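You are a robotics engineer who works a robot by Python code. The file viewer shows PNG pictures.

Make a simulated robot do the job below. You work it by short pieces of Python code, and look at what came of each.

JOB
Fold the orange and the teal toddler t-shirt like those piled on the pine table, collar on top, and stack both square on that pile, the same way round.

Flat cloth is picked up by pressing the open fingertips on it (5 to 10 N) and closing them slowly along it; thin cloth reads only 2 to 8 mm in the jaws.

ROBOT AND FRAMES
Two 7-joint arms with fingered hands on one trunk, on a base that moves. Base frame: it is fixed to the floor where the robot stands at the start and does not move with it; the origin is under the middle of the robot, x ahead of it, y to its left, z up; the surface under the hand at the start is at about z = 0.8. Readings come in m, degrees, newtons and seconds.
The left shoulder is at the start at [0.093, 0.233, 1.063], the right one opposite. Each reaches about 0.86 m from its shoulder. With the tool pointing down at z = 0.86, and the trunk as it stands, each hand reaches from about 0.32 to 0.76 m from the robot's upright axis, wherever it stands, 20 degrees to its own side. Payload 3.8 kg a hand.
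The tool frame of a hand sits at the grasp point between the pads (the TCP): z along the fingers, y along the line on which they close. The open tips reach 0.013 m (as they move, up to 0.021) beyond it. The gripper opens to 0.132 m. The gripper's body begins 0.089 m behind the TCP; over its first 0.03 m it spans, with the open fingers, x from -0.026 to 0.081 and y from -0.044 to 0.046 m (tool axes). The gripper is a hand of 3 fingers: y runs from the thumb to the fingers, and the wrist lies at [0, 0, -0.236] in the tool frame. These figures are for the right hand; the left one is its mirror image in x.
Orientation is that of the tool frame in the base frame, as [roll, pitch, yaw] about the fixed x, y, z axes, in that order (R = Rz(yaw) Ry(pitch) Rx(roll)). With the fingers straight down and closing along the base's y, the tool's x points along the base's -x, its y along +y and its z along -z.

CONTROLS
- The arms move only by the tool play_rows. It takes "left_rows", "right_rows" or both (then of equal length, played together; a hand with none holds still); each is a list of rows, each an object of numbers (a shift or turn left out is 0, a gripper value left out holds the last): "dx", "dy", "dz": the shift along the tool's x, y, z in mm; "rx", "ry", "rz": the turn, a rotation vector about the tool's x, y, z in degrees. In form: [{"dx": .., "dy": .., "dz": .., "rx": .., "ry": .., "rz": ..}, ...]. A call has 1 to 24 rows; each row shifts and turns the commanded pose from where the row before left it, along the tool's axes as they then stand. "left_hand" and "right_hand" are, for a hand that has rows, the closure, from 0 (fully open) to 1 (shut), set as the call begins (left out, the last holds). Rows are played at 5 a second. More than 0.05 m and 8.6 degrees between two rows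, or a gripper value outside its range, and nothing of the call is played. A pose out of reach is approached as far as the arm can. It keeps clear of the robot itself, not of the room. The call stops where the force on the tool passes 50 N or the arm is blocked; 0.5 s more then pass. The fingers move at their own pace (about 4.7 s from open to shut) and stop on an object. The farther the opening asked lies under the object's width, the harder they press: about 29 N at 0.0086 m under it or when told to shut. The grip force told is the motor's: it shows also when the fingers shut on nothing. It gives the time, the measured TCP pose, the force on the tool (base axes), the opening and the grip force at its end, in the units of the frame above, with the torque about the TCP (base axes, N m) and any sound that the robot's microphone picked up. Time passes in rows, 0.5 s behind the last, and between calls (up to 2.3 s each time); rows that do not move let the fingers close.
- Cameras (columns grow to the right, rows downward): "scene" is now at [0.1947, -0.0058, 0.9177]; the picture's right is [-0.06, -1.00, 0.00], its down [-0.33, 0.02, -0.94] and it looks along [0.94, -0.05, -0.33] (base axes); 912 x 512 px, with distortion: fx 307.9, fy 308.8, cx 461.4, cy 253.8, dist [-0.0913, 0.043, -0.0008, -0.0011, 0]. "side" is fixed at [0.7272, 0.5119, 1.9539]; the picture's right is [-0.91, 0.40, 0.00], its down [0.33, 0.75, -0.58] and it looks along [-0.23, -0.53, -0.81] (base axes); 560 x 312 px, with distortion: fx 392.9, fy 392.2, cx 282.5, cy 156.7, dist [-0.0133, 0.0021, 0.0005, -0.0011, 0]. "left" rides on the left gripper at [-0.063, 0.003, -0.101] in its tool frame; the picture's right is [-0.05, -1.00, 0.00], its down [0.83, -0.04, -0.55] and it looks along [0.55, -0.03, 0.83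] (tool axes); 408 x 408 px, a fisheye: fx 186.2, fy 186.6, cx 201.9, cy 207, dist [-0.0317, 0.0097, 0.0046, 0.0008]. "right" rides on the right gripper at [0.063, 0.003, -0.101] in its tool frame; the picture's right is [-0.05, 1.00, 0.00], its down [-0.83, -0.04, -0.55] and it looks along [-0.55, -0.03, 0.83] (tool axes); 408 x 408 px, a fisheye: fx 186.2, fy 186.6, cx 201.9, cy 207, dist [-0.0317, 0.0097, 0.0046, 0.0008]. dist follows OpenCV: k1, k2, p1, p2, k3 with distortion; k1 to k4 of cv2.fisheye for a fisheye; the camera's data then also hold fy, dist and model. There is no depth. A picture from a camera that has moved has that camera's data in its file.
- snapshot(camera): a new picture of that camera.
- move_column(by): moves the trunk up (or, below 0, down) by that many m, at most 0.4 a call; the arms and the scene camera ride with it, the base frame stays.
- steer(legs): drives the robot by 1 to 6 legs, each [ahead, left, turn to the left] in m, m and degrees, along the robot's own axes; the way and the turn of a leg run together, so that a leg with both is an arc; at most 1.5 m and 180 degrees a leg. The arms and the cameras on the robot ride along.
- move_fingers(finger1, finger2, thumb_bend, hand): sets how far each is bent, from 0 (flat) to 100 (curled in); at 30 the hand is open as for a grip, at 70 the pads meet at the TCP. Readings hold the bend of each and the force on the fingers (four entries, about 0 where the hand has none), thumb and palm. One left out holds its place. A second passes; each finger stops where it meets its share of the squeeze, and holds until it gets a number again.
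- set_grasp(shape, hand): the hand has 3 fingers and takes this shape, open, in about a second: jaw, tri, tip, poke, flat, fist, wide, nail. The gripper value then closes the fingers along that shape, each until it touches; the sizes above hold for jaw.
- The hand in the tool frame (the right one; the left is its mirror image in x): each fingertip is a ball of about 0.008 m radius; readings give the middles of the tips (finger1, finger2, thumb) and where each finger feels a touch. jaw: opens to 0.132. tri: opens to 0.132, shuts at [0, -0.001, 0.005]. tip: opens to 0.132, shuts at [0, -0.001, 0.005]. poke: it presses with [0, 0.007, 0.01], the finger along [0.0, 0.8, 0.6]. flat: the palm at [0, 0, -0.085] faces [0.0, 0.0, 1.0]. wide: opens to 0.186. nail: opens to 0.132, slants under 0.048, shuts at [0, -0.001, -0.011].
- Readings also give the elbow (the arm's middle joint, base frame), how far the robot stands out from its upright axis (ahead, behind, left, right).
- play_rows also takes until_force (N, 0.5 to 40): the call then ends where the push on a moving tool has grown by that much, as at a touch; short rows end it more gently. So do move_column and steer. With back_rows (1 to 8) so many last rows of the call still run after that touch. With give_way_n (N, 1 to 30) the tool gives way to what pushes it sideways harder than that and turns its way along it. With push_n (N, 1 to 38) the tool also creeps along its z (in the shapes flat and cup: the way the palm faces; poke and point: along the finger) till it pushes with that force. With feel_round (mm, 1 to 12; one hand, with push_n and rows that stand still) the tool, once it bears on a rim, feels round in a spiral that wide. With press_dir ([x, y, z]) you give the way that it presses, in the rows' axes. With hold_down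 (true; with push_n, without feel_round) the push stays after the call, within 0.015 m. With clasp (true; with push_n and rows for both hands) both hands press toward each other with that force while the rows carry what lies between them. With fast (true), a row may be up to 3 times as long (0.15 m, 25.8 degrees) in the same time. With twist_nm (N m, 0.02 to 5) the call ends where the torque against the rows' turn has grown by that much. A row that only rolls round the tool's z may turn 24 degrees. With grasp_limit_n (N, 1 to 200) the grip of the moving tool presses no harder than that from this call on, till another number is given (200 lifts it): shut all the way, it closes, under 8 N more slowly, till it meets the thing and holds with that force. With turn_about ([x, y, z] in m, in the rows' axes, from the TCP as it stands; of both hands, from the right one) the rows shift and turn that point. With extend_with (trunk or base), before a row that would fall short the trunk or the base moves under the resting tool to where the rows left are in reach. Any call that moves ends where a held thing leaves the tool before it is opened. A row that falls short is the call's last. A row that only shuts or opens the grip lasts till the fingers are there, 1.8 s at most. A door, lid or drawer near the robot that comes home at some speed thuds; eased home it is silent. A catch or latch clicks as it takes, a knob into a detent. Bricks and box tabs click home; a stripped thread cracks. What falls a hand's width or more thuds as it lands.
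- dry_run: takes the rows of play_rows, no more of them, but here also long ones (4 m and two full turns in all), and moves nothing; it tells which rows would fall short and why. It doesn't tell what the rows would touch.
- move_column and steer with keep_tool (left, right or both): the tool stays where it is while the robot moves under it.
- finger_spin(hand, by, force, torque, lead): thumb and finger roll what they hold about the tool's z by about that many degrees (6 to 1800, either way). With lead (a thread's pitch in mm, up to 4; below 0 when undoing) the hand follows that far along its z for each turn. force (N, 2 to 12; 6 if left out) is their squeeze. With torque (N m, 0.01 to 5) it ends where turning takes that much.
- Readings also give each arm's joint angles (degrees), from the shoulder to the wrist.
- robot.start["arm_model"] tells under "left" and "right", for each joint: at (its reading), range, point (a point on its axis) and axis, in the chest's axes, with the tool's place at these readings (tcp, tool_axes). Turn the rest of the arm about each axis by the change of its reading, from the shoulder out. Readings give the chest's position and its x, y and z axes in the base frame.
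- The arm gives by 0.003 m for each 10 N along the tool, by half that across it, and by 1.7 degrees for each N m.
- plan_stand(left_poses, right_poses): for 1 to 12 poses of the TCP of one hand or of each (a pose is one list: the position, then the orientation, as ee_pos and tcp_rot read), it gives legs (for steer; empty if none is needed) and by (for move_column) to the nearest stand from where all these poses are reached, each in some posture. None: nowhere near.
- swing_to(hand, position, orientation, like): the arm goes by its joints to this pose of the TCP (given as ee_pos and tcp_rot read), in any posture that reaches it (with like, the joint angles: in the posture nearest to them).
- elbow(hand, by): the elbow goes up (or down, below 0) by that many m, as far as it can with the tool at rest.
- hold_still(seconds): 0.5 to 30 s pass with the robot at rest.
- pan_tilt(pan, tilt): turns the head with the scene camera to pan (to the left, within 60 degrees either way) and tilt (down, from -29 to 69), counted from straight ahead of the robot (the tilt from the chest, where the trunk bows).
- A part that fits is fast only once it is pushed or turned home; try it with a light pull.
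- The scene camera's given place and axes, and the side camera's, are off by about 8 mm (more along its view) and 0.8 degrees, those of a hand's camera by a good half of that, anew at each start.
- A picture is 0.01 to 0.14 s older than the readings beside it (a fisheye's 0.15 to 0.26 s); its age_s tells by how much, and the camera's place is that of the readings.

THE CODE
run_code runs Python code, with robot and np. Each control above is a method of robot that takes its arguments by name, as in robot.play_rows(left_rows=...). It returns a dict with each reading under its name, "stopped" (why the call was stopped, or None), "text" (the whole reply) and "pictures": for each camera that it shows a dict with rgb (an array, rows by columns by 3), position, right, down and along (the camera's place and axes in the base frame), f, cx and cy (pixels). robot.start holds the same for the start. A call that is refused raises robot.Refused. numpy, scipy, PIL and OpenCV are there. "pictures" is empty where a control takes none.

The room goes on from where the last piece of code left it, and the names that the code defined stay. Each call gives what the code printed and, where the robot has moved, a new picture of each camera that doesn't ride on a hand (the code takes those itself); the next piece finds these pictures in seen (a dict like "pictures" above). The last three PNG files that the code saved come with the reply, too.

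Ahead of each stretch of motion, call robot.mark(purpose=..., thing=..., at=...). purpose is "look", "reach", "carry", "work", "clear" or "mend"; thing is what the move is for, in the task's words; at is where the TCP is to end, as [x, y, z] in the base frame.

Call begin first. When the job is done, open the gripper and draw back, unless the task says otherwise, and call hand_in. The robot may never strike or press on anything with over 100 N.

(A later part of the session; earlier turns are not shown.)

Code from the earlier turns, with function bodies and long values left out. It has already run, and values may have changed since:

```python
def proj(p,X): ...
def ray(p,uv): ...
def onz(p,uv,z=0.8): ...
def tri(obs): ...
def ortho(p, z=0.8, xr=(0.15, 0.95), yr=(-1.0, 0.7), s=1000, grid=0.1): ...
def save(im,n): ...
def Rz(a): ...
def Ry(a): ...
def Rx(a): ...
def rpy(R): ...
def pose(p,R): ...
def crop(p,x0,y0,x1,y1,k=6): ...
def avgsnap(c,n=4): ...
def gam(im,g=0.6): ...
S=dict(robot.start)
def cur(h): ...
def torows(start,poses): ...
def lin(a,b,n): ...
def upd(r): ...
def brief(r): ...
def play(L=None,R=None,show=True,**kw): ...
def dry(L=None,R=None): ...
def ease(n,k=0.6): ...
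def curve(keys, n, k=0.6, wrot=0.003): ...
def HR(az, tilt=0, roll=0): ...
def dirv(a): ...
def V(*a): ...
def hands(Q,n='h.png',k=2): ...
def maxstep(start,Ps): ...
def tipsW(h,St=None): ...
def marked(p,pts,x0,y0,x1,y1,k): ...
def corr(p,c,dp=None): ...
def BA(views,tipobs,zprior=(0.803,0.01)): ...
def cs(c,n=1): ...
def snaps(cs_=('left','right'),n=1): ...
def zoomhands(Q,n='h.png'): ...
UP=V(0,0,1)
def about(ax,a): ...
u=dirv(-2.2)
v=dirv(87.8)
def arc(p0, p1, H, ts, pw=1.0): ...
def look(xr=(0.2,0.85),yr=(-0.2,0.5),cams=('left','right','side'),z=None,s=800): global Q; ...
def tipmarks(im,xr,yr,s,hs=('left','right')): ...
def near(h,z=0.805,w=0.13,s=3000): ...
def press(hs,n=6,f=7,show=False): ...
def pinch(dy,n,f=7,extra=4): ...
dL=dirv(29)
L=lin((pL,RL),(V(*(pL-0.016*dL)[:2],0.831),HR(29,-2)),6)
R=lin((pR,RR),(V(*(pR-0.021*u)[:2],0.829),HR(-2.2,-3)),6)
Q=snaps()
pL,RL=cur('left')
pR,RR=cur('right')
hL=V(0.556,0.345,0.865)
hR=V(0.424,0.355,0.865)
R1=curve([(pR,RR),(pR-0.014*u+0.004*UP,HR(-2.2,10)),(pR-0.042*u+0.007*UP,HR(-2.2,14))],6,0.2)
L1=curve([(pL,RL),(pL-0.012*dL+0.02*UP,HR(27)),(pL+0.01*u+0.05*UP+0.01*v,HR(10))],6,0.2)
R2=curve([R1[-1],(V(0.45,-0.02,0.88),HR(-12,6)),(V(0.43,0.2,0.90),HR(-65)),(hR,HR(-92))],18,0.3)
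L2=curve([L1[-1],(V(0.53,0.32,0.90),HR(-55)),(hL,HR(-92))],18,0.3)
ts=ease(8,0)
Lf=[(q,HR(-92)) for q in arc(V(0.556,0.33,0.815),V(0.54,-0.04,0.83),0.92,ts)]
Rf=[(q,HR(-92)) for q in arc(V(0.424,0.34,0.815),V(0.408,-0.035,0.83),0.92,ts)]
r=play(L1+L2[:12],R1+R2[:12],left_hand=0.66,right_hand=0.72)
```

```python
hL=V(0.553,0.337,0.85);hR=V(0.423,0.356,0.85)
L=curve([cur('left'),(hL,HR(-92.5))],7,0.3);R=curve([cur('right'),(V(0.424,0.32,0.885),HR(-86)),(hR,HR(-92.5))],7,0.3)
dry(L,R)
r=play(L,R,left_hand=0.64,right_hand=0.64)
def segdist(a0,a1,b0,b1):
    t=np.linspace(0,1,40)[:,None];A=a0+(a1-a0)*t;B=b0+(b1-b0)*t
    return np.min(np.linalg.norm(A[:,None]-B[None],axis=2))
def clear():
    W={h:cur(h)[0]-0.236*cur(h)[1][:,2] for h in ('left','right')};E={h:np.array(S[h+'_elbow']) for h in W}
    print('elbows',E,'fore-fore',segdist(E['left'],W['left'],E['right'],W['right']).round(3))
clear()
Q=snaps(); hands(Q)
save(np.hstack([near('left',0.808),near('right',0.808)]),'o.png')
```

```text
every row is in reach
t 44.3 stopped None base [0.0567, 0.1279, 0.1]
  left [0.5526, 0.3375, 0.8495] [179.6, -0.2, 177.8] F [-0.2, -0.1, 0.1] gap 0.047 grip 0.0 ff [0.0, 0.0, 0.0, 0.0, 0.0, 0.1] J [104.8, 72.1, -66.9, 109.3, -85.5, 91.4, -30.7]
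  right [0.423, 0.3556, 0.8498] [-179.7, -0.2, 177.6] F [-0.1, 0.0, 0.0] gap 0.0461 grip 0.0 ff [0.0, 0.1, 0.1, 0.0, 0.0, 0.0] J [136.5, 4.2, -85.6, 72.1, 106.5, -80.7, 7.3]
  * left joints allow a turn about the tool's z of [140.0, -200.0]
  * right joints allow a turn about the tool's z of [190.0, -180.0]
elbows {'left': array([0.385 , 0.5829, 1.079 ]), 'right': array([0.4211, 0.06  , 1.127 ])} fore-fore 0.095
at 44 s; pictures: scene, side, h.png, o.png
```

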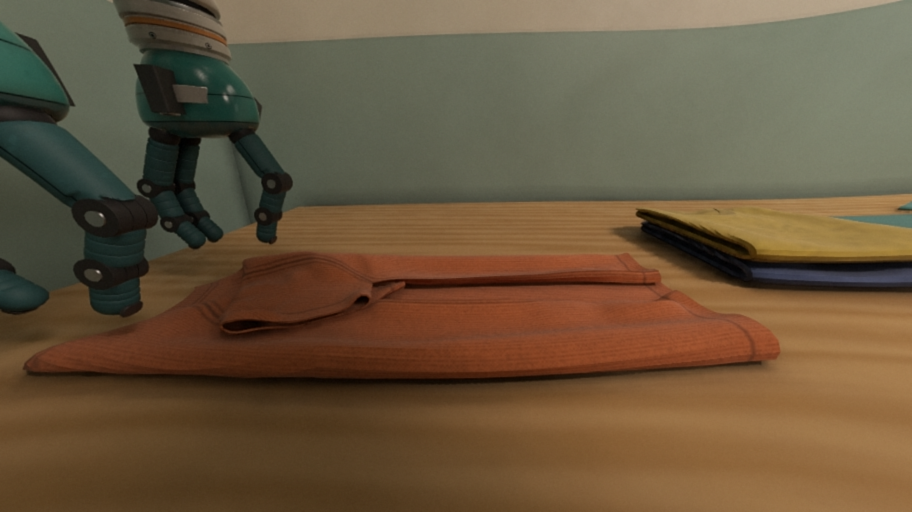

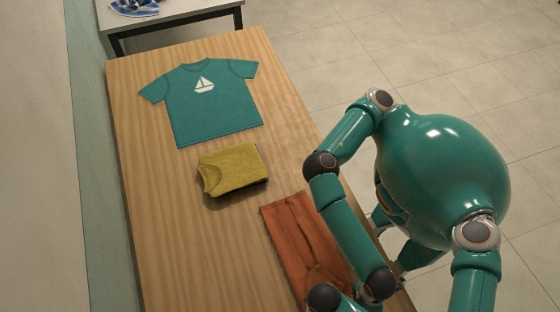

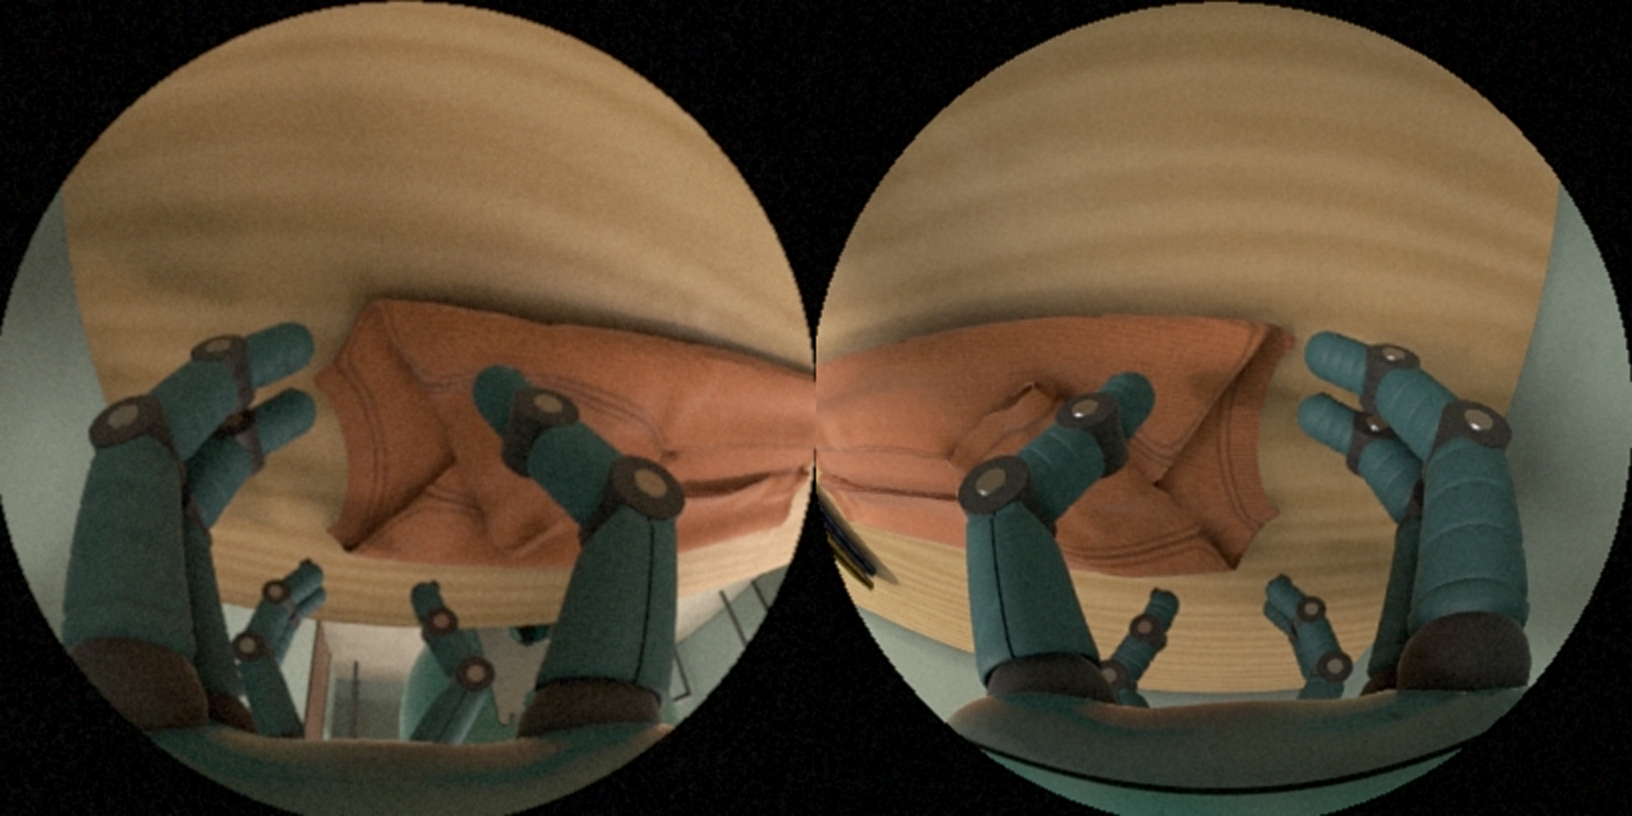

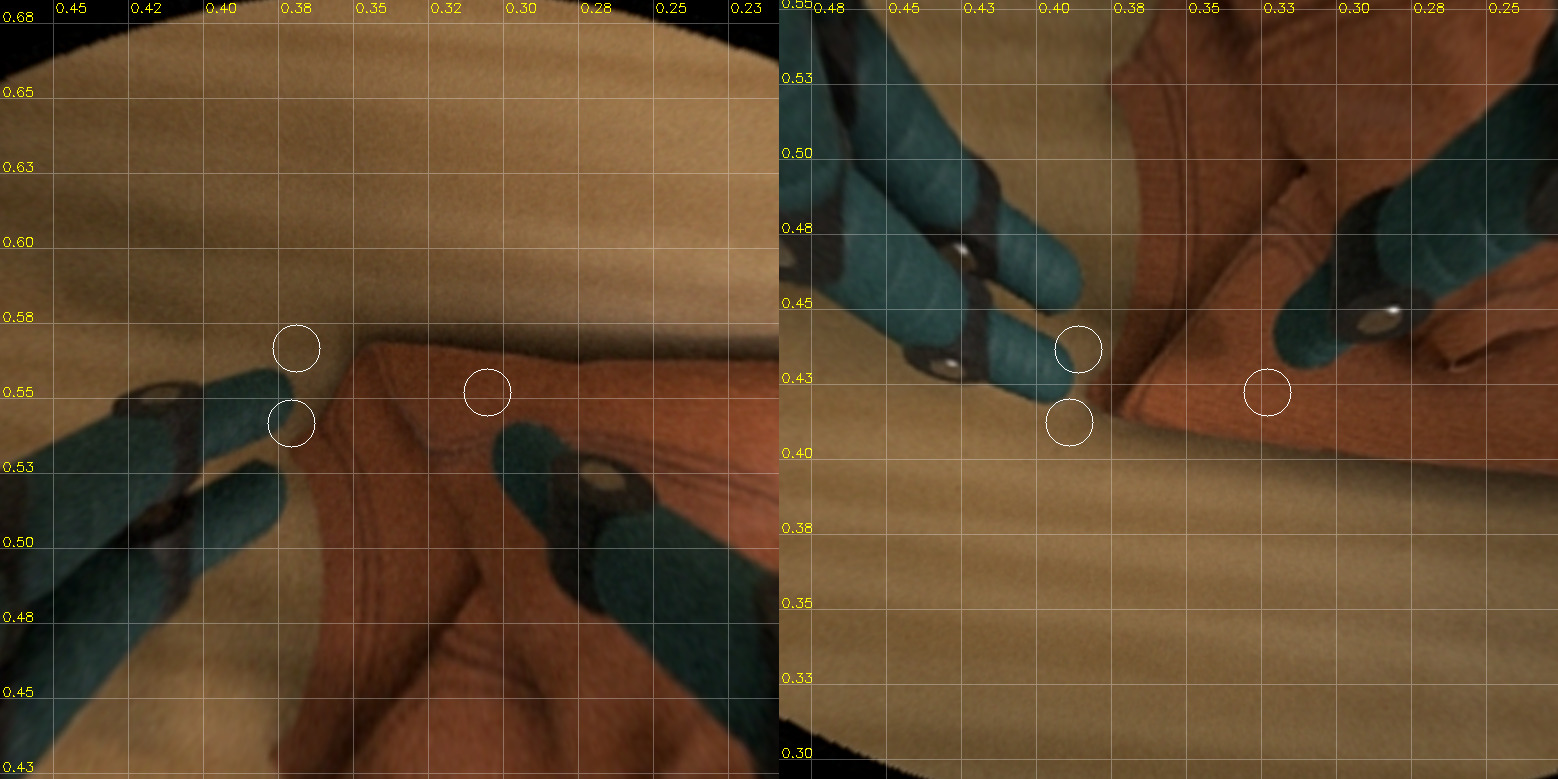

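```python
robot.mark(purpose='reach',thing='orange t-shirt (both shoulders)',at=[0.428,0.361,0.815])
L=curve([cur('left'),(V(0.550,0.341,0.823),HR(-92.5))],3); R=curve([cur('right'),(V(0.428,0.361,0.824),HR(-92.5))],3)
play(L,R,show=False)
press(('left','right'),6,show=True)
robot.mark(purpose='work',thing='orange t-shirt (pinch the shoulders)',at=[0.427,0.341,0.815])
pinch({'left':-20,'right':-20},8)
clear()
Q=snaps(); zoomhands(Q)
```

```text
t 46.7 stopped None base [0.0567, 0.1279, 0.1]
  left [0.5503, 0.3398, 0.8139] [-179.5, 0.4, 177.3] F [0.3, -0.2, 6.8] gap 0.0473 grip 0.1 ff [0.0, 0.0, 0.0, 0.0, 0.0, 0.1] J [100.7, 72.4, -67.8, 110.5, -89.0, 86.9, -31.3]
  right [0.4279, 0.3611, 0.8176] [-179.9, -0.1, 177.6] F [0.3, 0.3, 7.3] gap 0.047 grip 0.1 ff [0.0, 0.1, 0.0, 0.0, 0.1, 0.1] J [134.5, 2.0, -88.6, 69.5, 105.5, -77.7, 6.0]
  * left_mean force [0.16, -0.26, 2.91]
  * right_mean force [0.1, -0.02, 4.16]
  * left joints allow a turn about the tool's z of [140.0, -200.0]
  * right joints allow a turn about the tool's z of [190.0, -180.0]
t 49.4 stopped None base [0.0567, 0.1279, 0.1]
  left [0.5493, 0.32, 0.8138] [-179.8, 0.3, 177.4] F [-0.9, 0.0, 4.9] gap 0.0006 grip 29.2 ff [0.0, 0.0, 0.0, 0.1, 0.0, 0.1] J [101.7, 69.3, -68.0, 110.3, -89.6, 88.0, -28.3]
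  right [0.4271, 0.342, 0.8178] [179.7, 0.1, 177.7] F [1.0, 1.4, 6.8] gap 0.0 grip 29.9 ff [0.1, 0.1, 0.1, 0.0, 0.1, 0.0] J [134.0, 6.2, -88.7, 76.3, 104.3, -76.5, 8.6]
  * left_mean force [-0.92, 0.33, 6.71]
  * right_mean force [1.12, 0.69, 6.27]
  * left joints allow a turn about the tool's z of [140.0, -200.0]
  * right joints allow a turn about the tool's z of [170.0, -180.0]
elbows {'left': array([0.3932, 0.5759, 1.0592]), 'right': array([0.4309, 0.0481, 1.115 ])} fore-fore 0.094
at 49 s; pictures: scene, side, h.png
```

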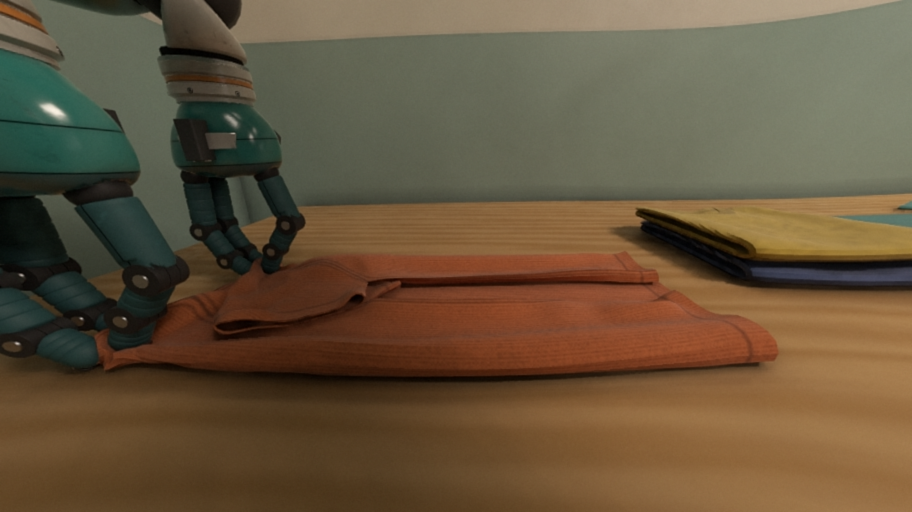

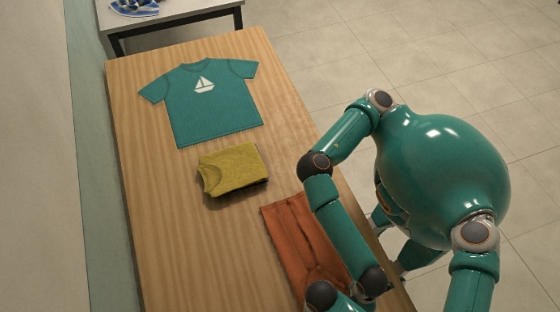

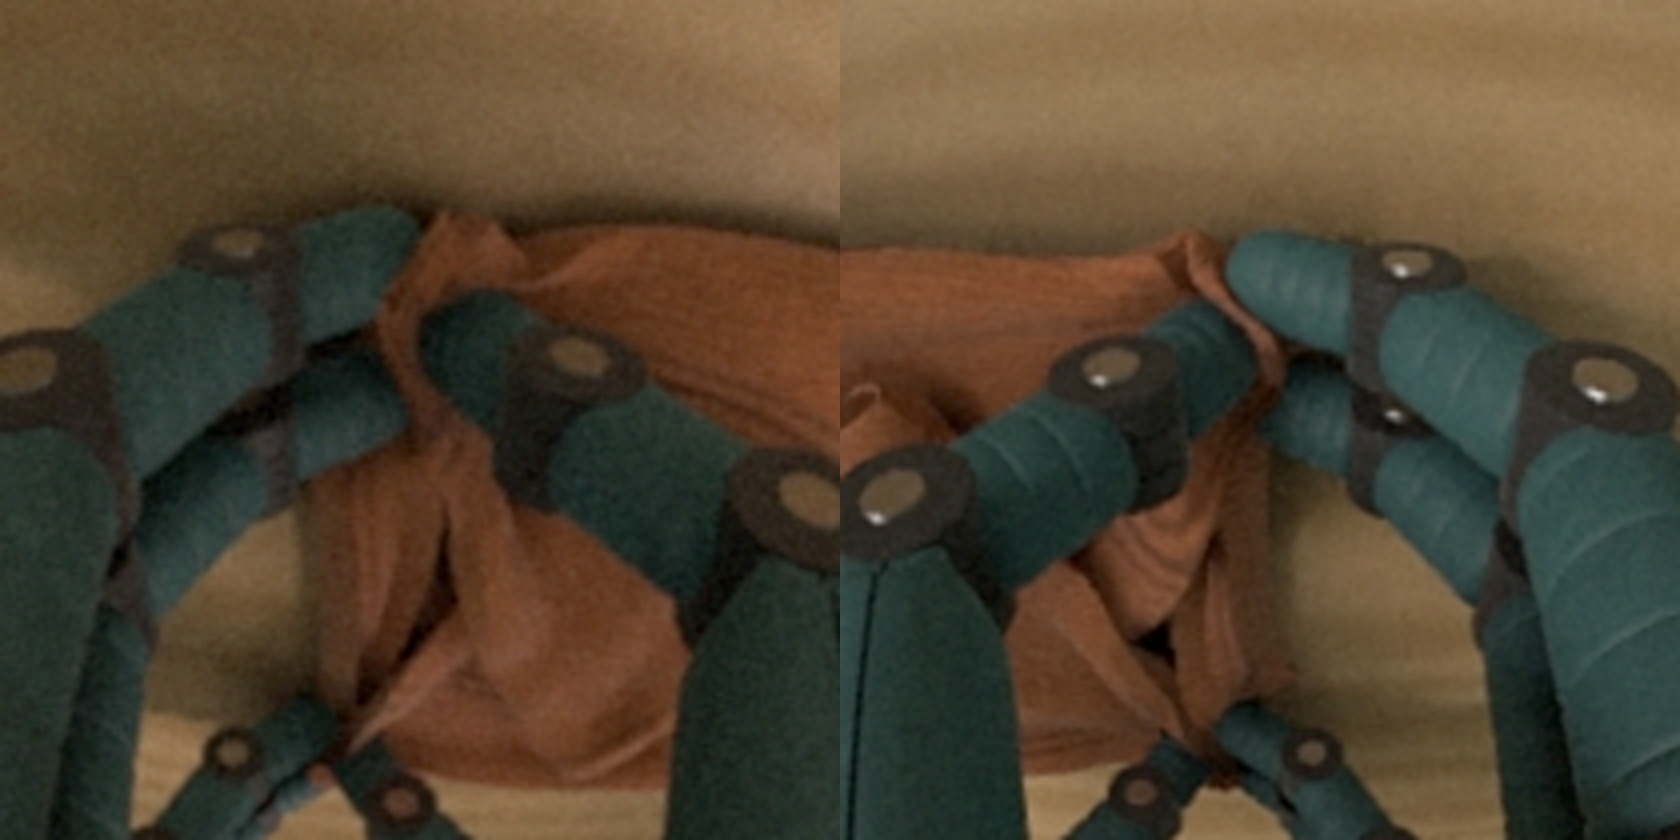

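```python
pL,RL=cur('left');pR,RR=cur('right')
eL=V(0.538,-0.036,0.838); eR=V(0.414,-0.043,0.840)
ts=ease(24,0.3)
LL=[(q,HR(-92.5-3*t,5*t)) for q,t in zip(arc(pL,eL,0.915,ts),ts)]
RRr=[(q,HR(-92.5-3*t,15*t)) for q,t in zip(arc(pR,eR,0.92,ts),ts)]
dry(LL,RRr)
robot.mark(purpose='work',thing='orange t-shirt (fold in half, collar on top)',at=eR.tolist())
r=play(LL[:11],RRr[:11]); clear()
Q=snaps(); hands(Q)
```

```text
every row is in reach
t 54.5 stopped None base [0.0566, 0.1278, 0.1]
  left [0.5449, 0.1653, 0.9099] [177.7, -0.2, 176.3] F [-0.9, 0.2, -0.1] gap 0.0 grip 28.7 ff [0.0, 0.0, 0.0, 0.0, 0.0, 0.0] J [118.7, 44.9, -66.8, 96.9, -83.3, 100.8, -14.6]
  right [0.4215, 0.1741, 0.9147] [173.4, 0.0, 176.0] F [1.5, -0.2, 0.0] gap 0.0 grip 28.9 ff [0.1, 0.0, 0.0, 0.0, 0.1, 0.1] J [135.8, 43.5, -81.6, 116.2, 107.4, -75.8, 15.1]
  * left joints allow a turn about the tool's z of [150.0, -190.0]
  * right joints allow a turn about the tool's z of [180.0, -190.0]
elbows {'left': array([0.461 , 0.4389, 1.0982]), 'right': array([ 0.4481, -0.149 ,  1.18  ])} fore-fore 0.123
at 55 s; pictures: scene, side, h.png
```

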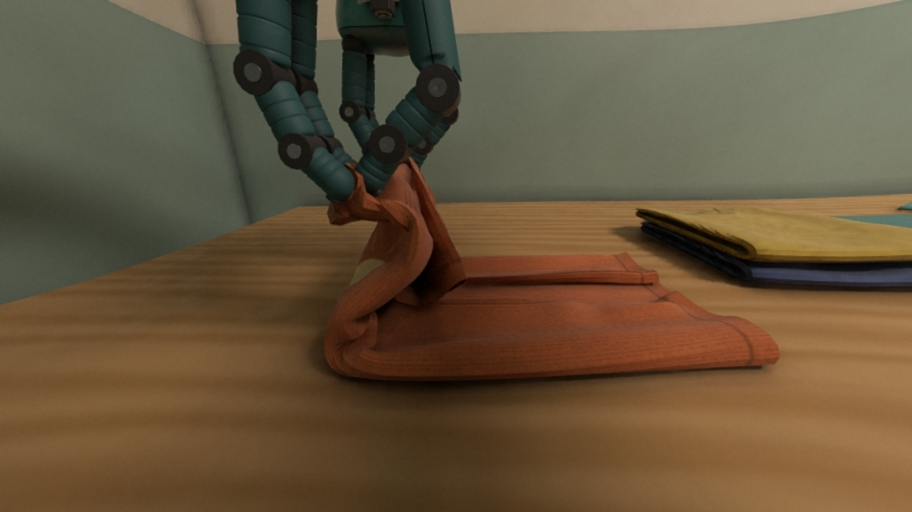

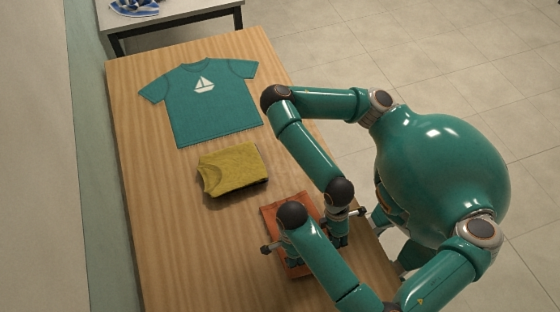

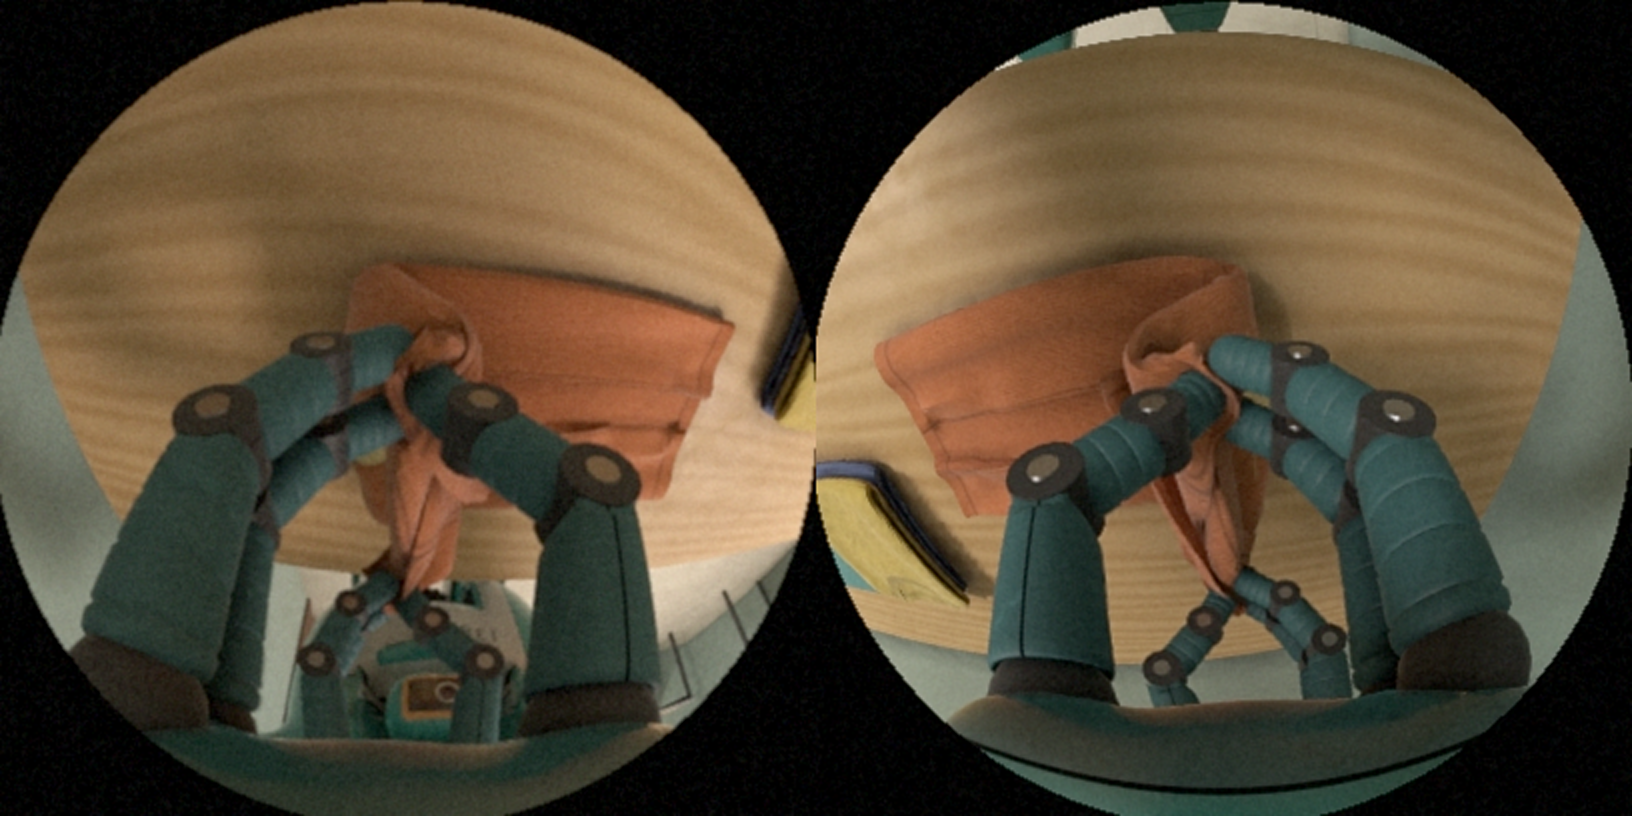

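```python
r=play(LL[11:],RRr[11:]); clear()
look(xr=(0.3,0.7),yr=(-0.2,0.3),s=1100,z=0.815)
```

```text
t 57.6 stopped None base [0.0567, 0.1279, 0.1]
  left [0.5371, -0.0361, 0.8386] [175.4, 0.1, 174.3] F [-1.1, 0.1, 0.2] gap 0.0 grip 28.6 ff [0.0, 0.1, 0.0, 0.0, 0.0, 0.0] J [124.1, 7.2, -74.6, 58.7, -90.2, 95.0, -17.9]
  right [0.4137, -0.0429, 0.8404] [165.1, 0.2, 174.4] F [1.7, 0.6, 1.0] gap 0.0 grip 29.2 ff [0.1, 0.1, 0.0, 0.0, 0.0, 0.1] J [113.8, 91.5, -83.2, 142.2, 97.7, -63.2, -9.3]
  * left joints allow a turn about the tool's z of [150.0, -190.0]
  * right joints allow a turn about the tool's z of [180.0, -160.0]
elbows {'left': array([0.4429, 0.2299, 1.0698]), 'right': array([ 0.3069, -0.379 ,  1.1279])} fore-fore 0.137
at 58 s; pictures: scene, side, h.png, o.png
```

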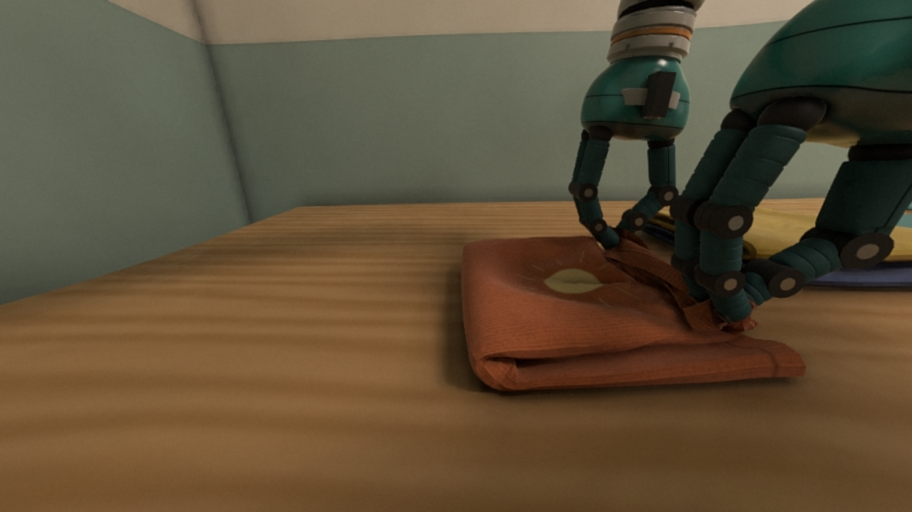

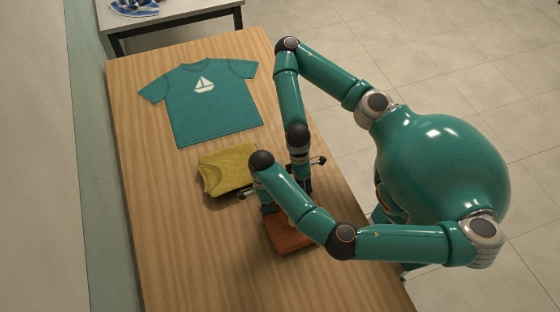

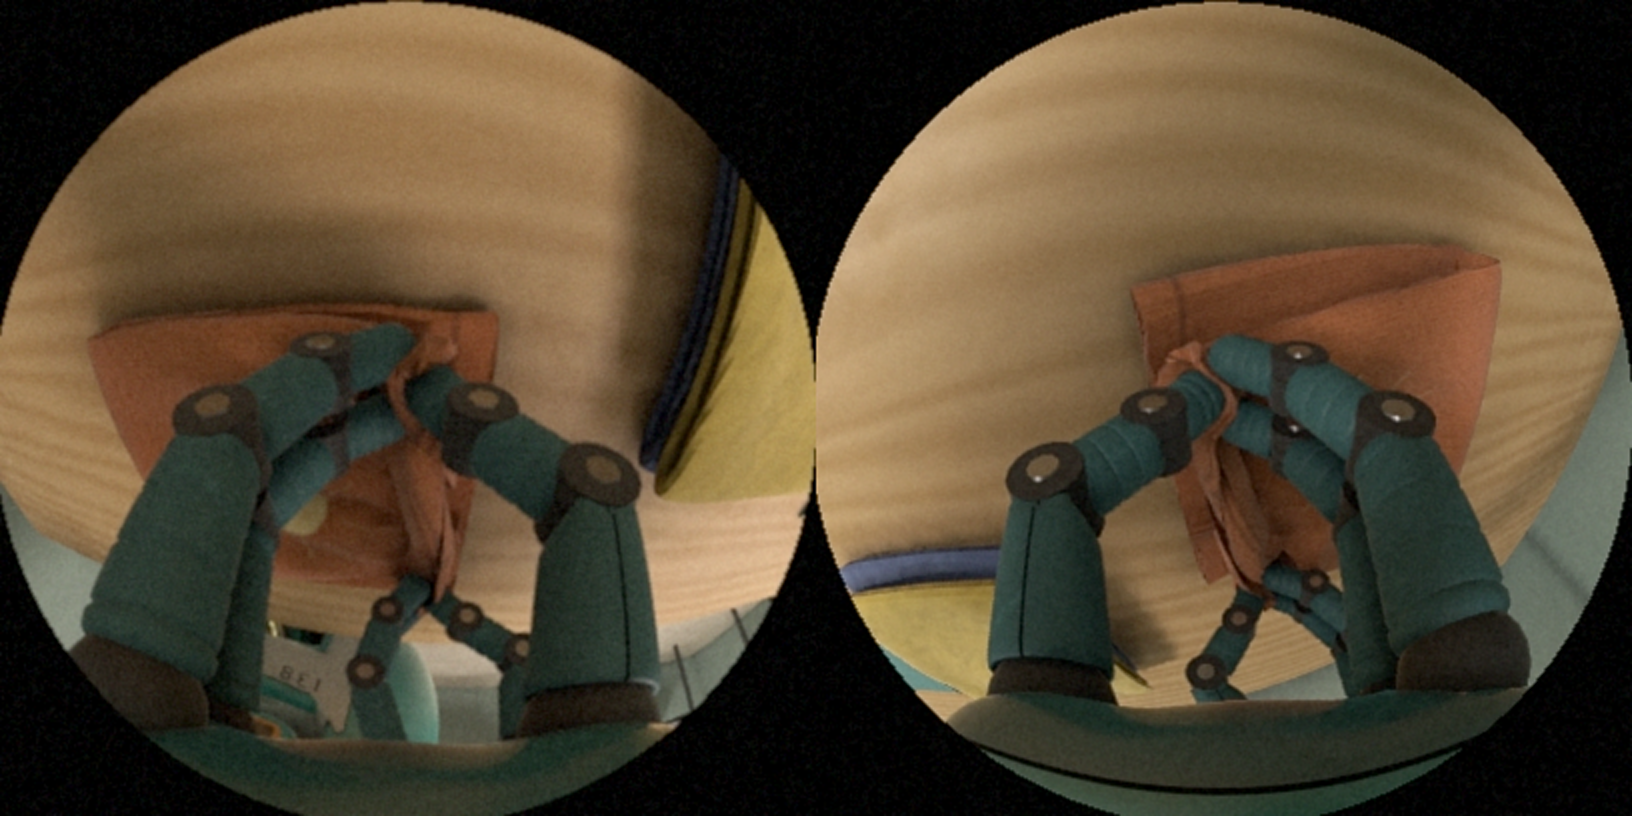

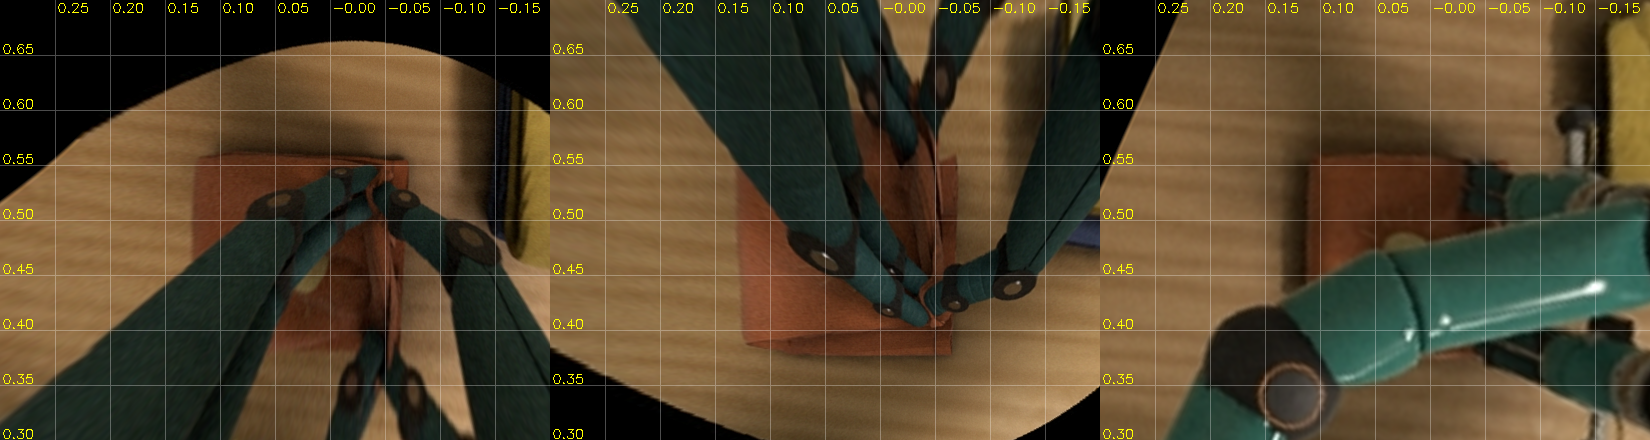

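```python
pL,RL=cur('left');pR,RR=cur('right')
w=dirv(-94)
robot.mark(purpose='clear',thing='orange t-shirt (shoulders)',at=(pR+0.018*w).tolist())
L=lin((pL,RL),(V(*(pL+0.016*w)[:2],0.838),HR(-94,-6)),6)
R=lin((pR,RR),(V(*(pR+0.016*w)[:2],0.839),HR(-94,-4)),6)
r=play(L,R,left_hand=0.72,right_hand=0.72)
Q=snaps(); zoomhands(Q)
```

```text
t 59.3 stopped None base [0.0567, 0.1279, 0.1]
  left [0.5369, -0.0522, 0.8374] [-174.2, -0.1, 175.9] F [0.3, -0.2, 0.1] gap 0.0281 grip 2.8 ff [0.1, 0.1, 0.0, 0.0, 0.0, 0.0] J [120.5, 11.8, -71.3, 65.7, -90.7, 87.4, -14.8]
  right [0.4125, -0.0593, 0.839] [-176.0, -0.2, 176.0] F [-0.1, 0.2, -0.2] gap 0.0377 grip 0.1 ff [0.1, 0.0, 0.1, 0.0, 0.0, 0.1] J [120.9, 78.3, -86.8, 139.2, 96.8, -81.6, 0.3]
  * left joints allow a turn about the tool's z of [150.0, -180.0]
  * right joints allow a turn about the tool's z of [170.0, -170.0]
at 59 s; pictures: scene, side, h.png
```

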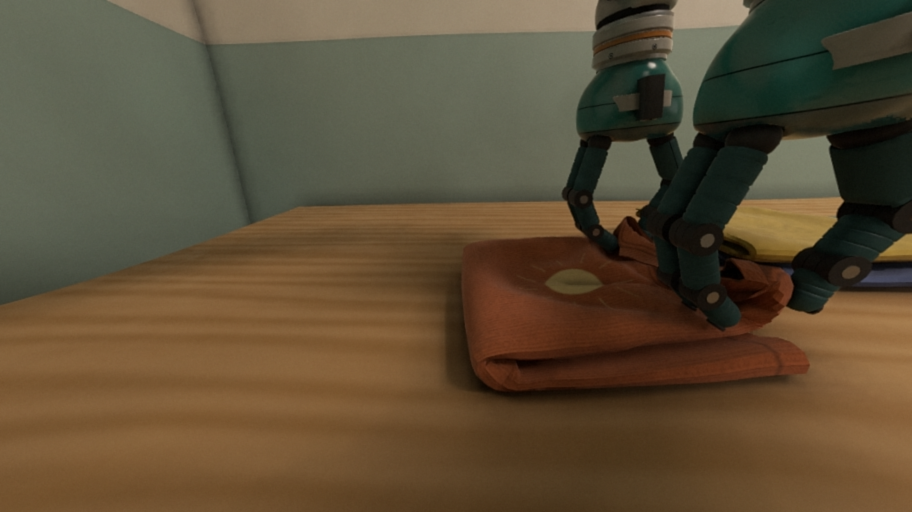

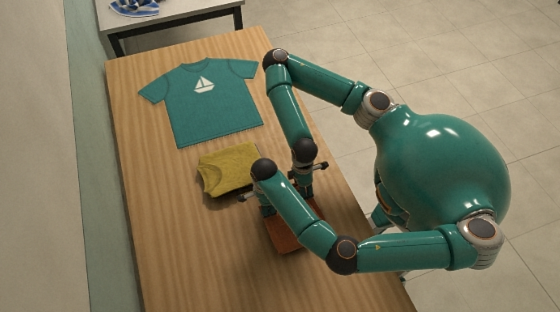

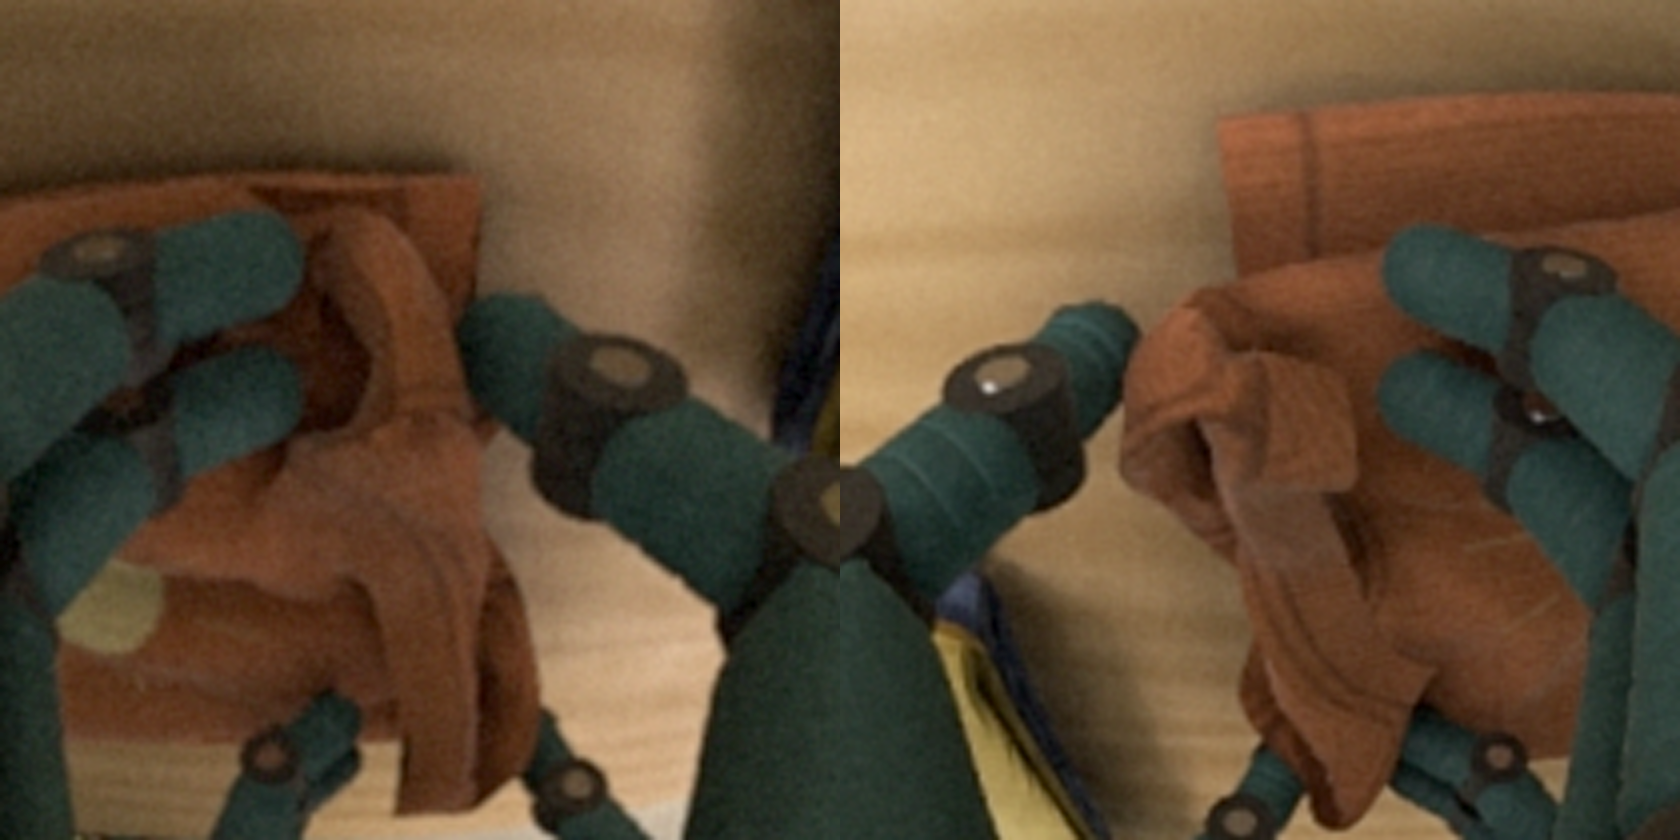

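```python
pL,RL=cur('left');pR,RR=cur('right')
robot.mark(purpose='work',thing='orange t-shirt (smooth the collar edge)',at=(pR+0.055*w+0.03*UP).tolist())
L=curve([(pL,RL),(pL+0.018*w+0.002*UP,HR(-94,-16)),(pL+0.046*w+0.003*UP,HR(-94,-20)),(pL+0.050*w+0.035*UP,HR(-94,-16))],10,0.3)
R=curve([(pR,RR),(pR+0.018*w+0.001*UP,HR(-94,-14)),(pR+0.052*w+0.002*UP,HR(-94,-18)),(pR+0.056*w+0.035*UP,HR(-94,-14))],10,0.3)
dry(L,R)
r=play(L,R)
look(xr=(0.3,0.7),yr=(-0.2,0.3),s=1100,z=0.815)
```

```text
every row is in reach
t 61.0 stopped stopped in row 7 (left hand): the held thing left the tool; the commanded pose is now the measured one base [0.0567, 0.1279, 0.1]
  left [0.534, -0.0958, 0.8407] [-160.8, 0.0, 176.2] F [-0.1, -0.9, -0.5] gap 0.0374 grip 0.1 ff [0.0, 0.0, 0.1, 0.0, 0.0, 0.0] J [116.5, 12.6, -67.5, 68.3, -92.2, 76.9, -14.5]
  right [0.4085, -0.108, 0.8408] [-163.2, 0.0, 176.0] F [-0.3, 0.2, 0.1] gap 0.0377 grip 0.1 ff [0.0, 0.1, 0.0, 0.0, 0.0, 0.0] J [122.2, 77.2, -89.9, 139.2, 95.7, -92.6, 1.4]
  * left joints allow a turn about the tool's z of [150.0, -190.0]
  * right joints allow a turn about the tool's z of [170.0, -170.0]
  * stopped in row 7 (left hand) the held thing left the tool; the commanded pose is now the measured one
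at 61 s; pictures: scene, side, h.png, o.png
```

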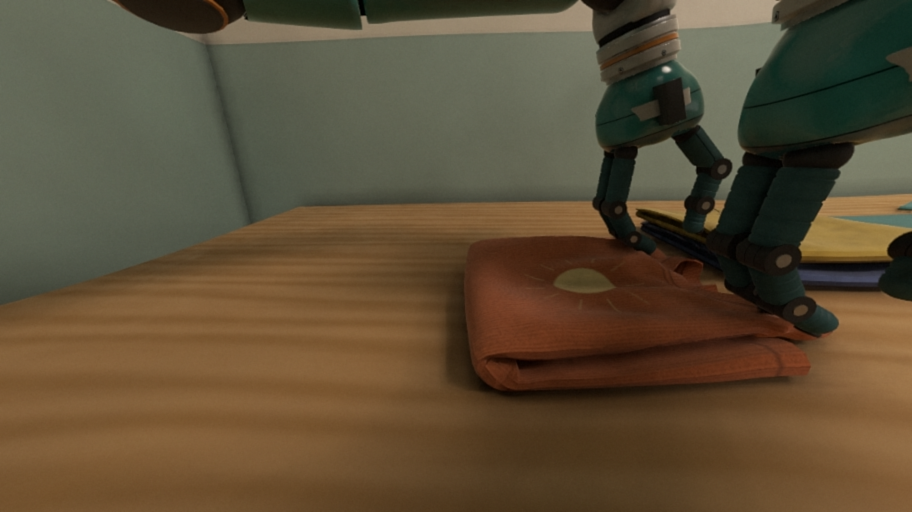

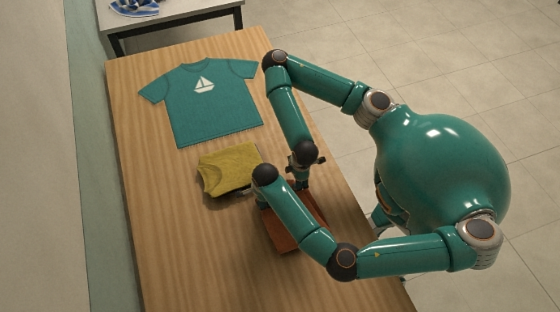

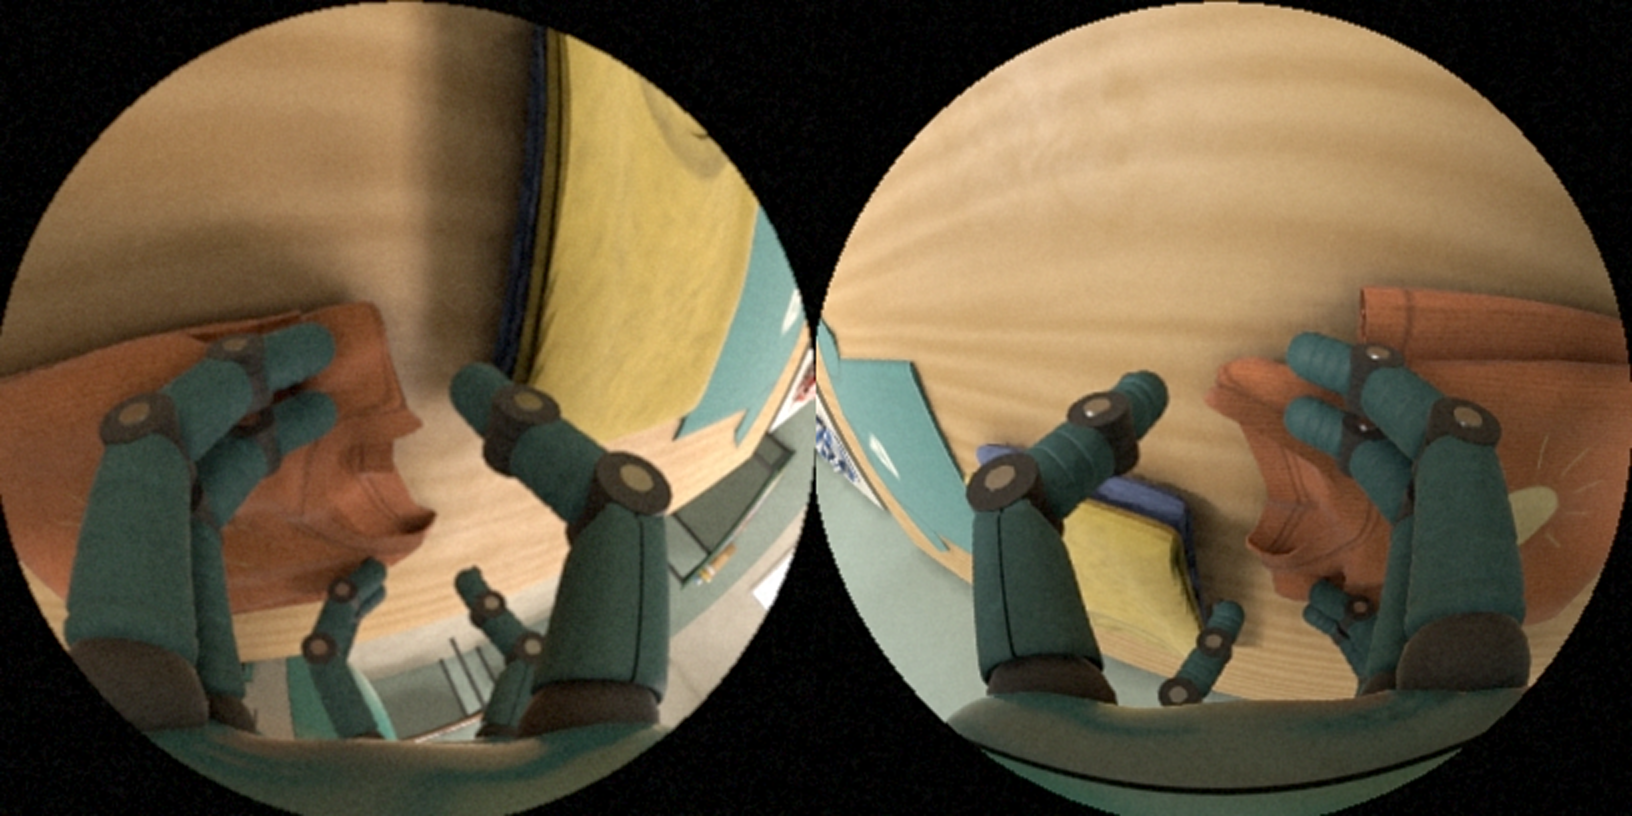

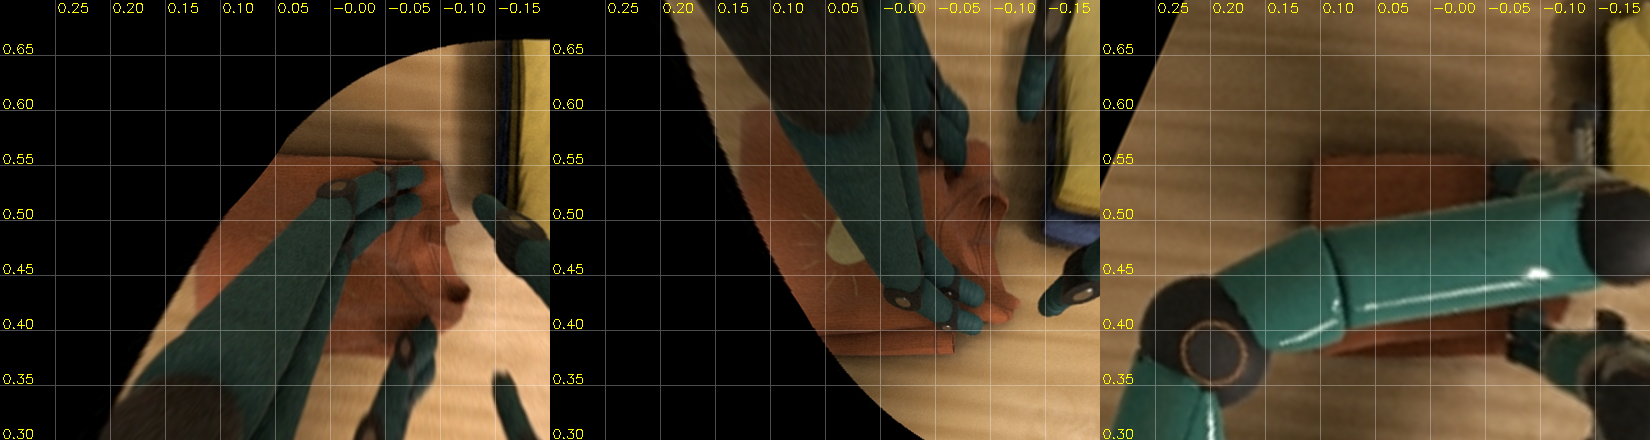

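```python
pL,RL=cur('left');pR,RR=cur('right')
gL=V(0.533,-0.050,0.84);gR=V(0.424,-0.046,0.84)
robot.mark(purpose='reach',thing='folded orange t-shirt',at=[0.424,-0.046,0.818])
L=curve([(pL,RL),(V(0.534,-0.085,0.858),HR(-93,-12)),(V(0.533,-0.055,0.856),HR(-92,-2)),(gL,HR(-92))],8,0.3)
R=curve([(pR,RR),(V(0.411,-0.097,0.858),HR(-93,-12)),(V(0.423,-0.052,0.856),HR(-92,-2)),(gR,HR(-92))],8,0.3)
dry(L,R)
r=play(L,R,left_hand=0.58,right_hand=0.58); clear()
Q=snaps(); hands(Q)
save(np.hstack([near('left',0.815),near('right',0.815)]),'o.png')
```

```text
every row is in reach
t 63.2 stopped None base [0.0567, 0.1279, 0.1]
  left [0.5331, -0.0507, 0.8399] [179.9, 0.1, 178.0] F [0.1, -0.4, 0.3] gap 0.0554 grip 0.0 ff [0.0, 0.1, 0.0, 0.0, 0.0, 0.0] J [123.2, 8.1, -73.2, 60.7, -90.0, 91.7, -13.3]
  right [0.4242, -0.0457, 0.8403] [179.9, 0.1, 178.1] F [0.2, -0.2, 0.1] gap 0.0551 grip 0.1 ff [0.0, 0.0, 0.1, 0.0, 0.0, 0.0] J [118.6, 78.6, -83.9, 137.4, 96.8, -79.1, -3.6]
  * left joints allow a turn about the tool's z of [150.0, -180.0]
  * right joints allow a turn about the tool's z of [170.0, -170.0]
elbows {'left': array([0.446 , 0.2351, 1.0671]), 'right': array([ 0.3661, -0.3349,  1.1291])} fore-fore 0.103
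at 63 s; pictures: scene, side, h.png, o.png
```

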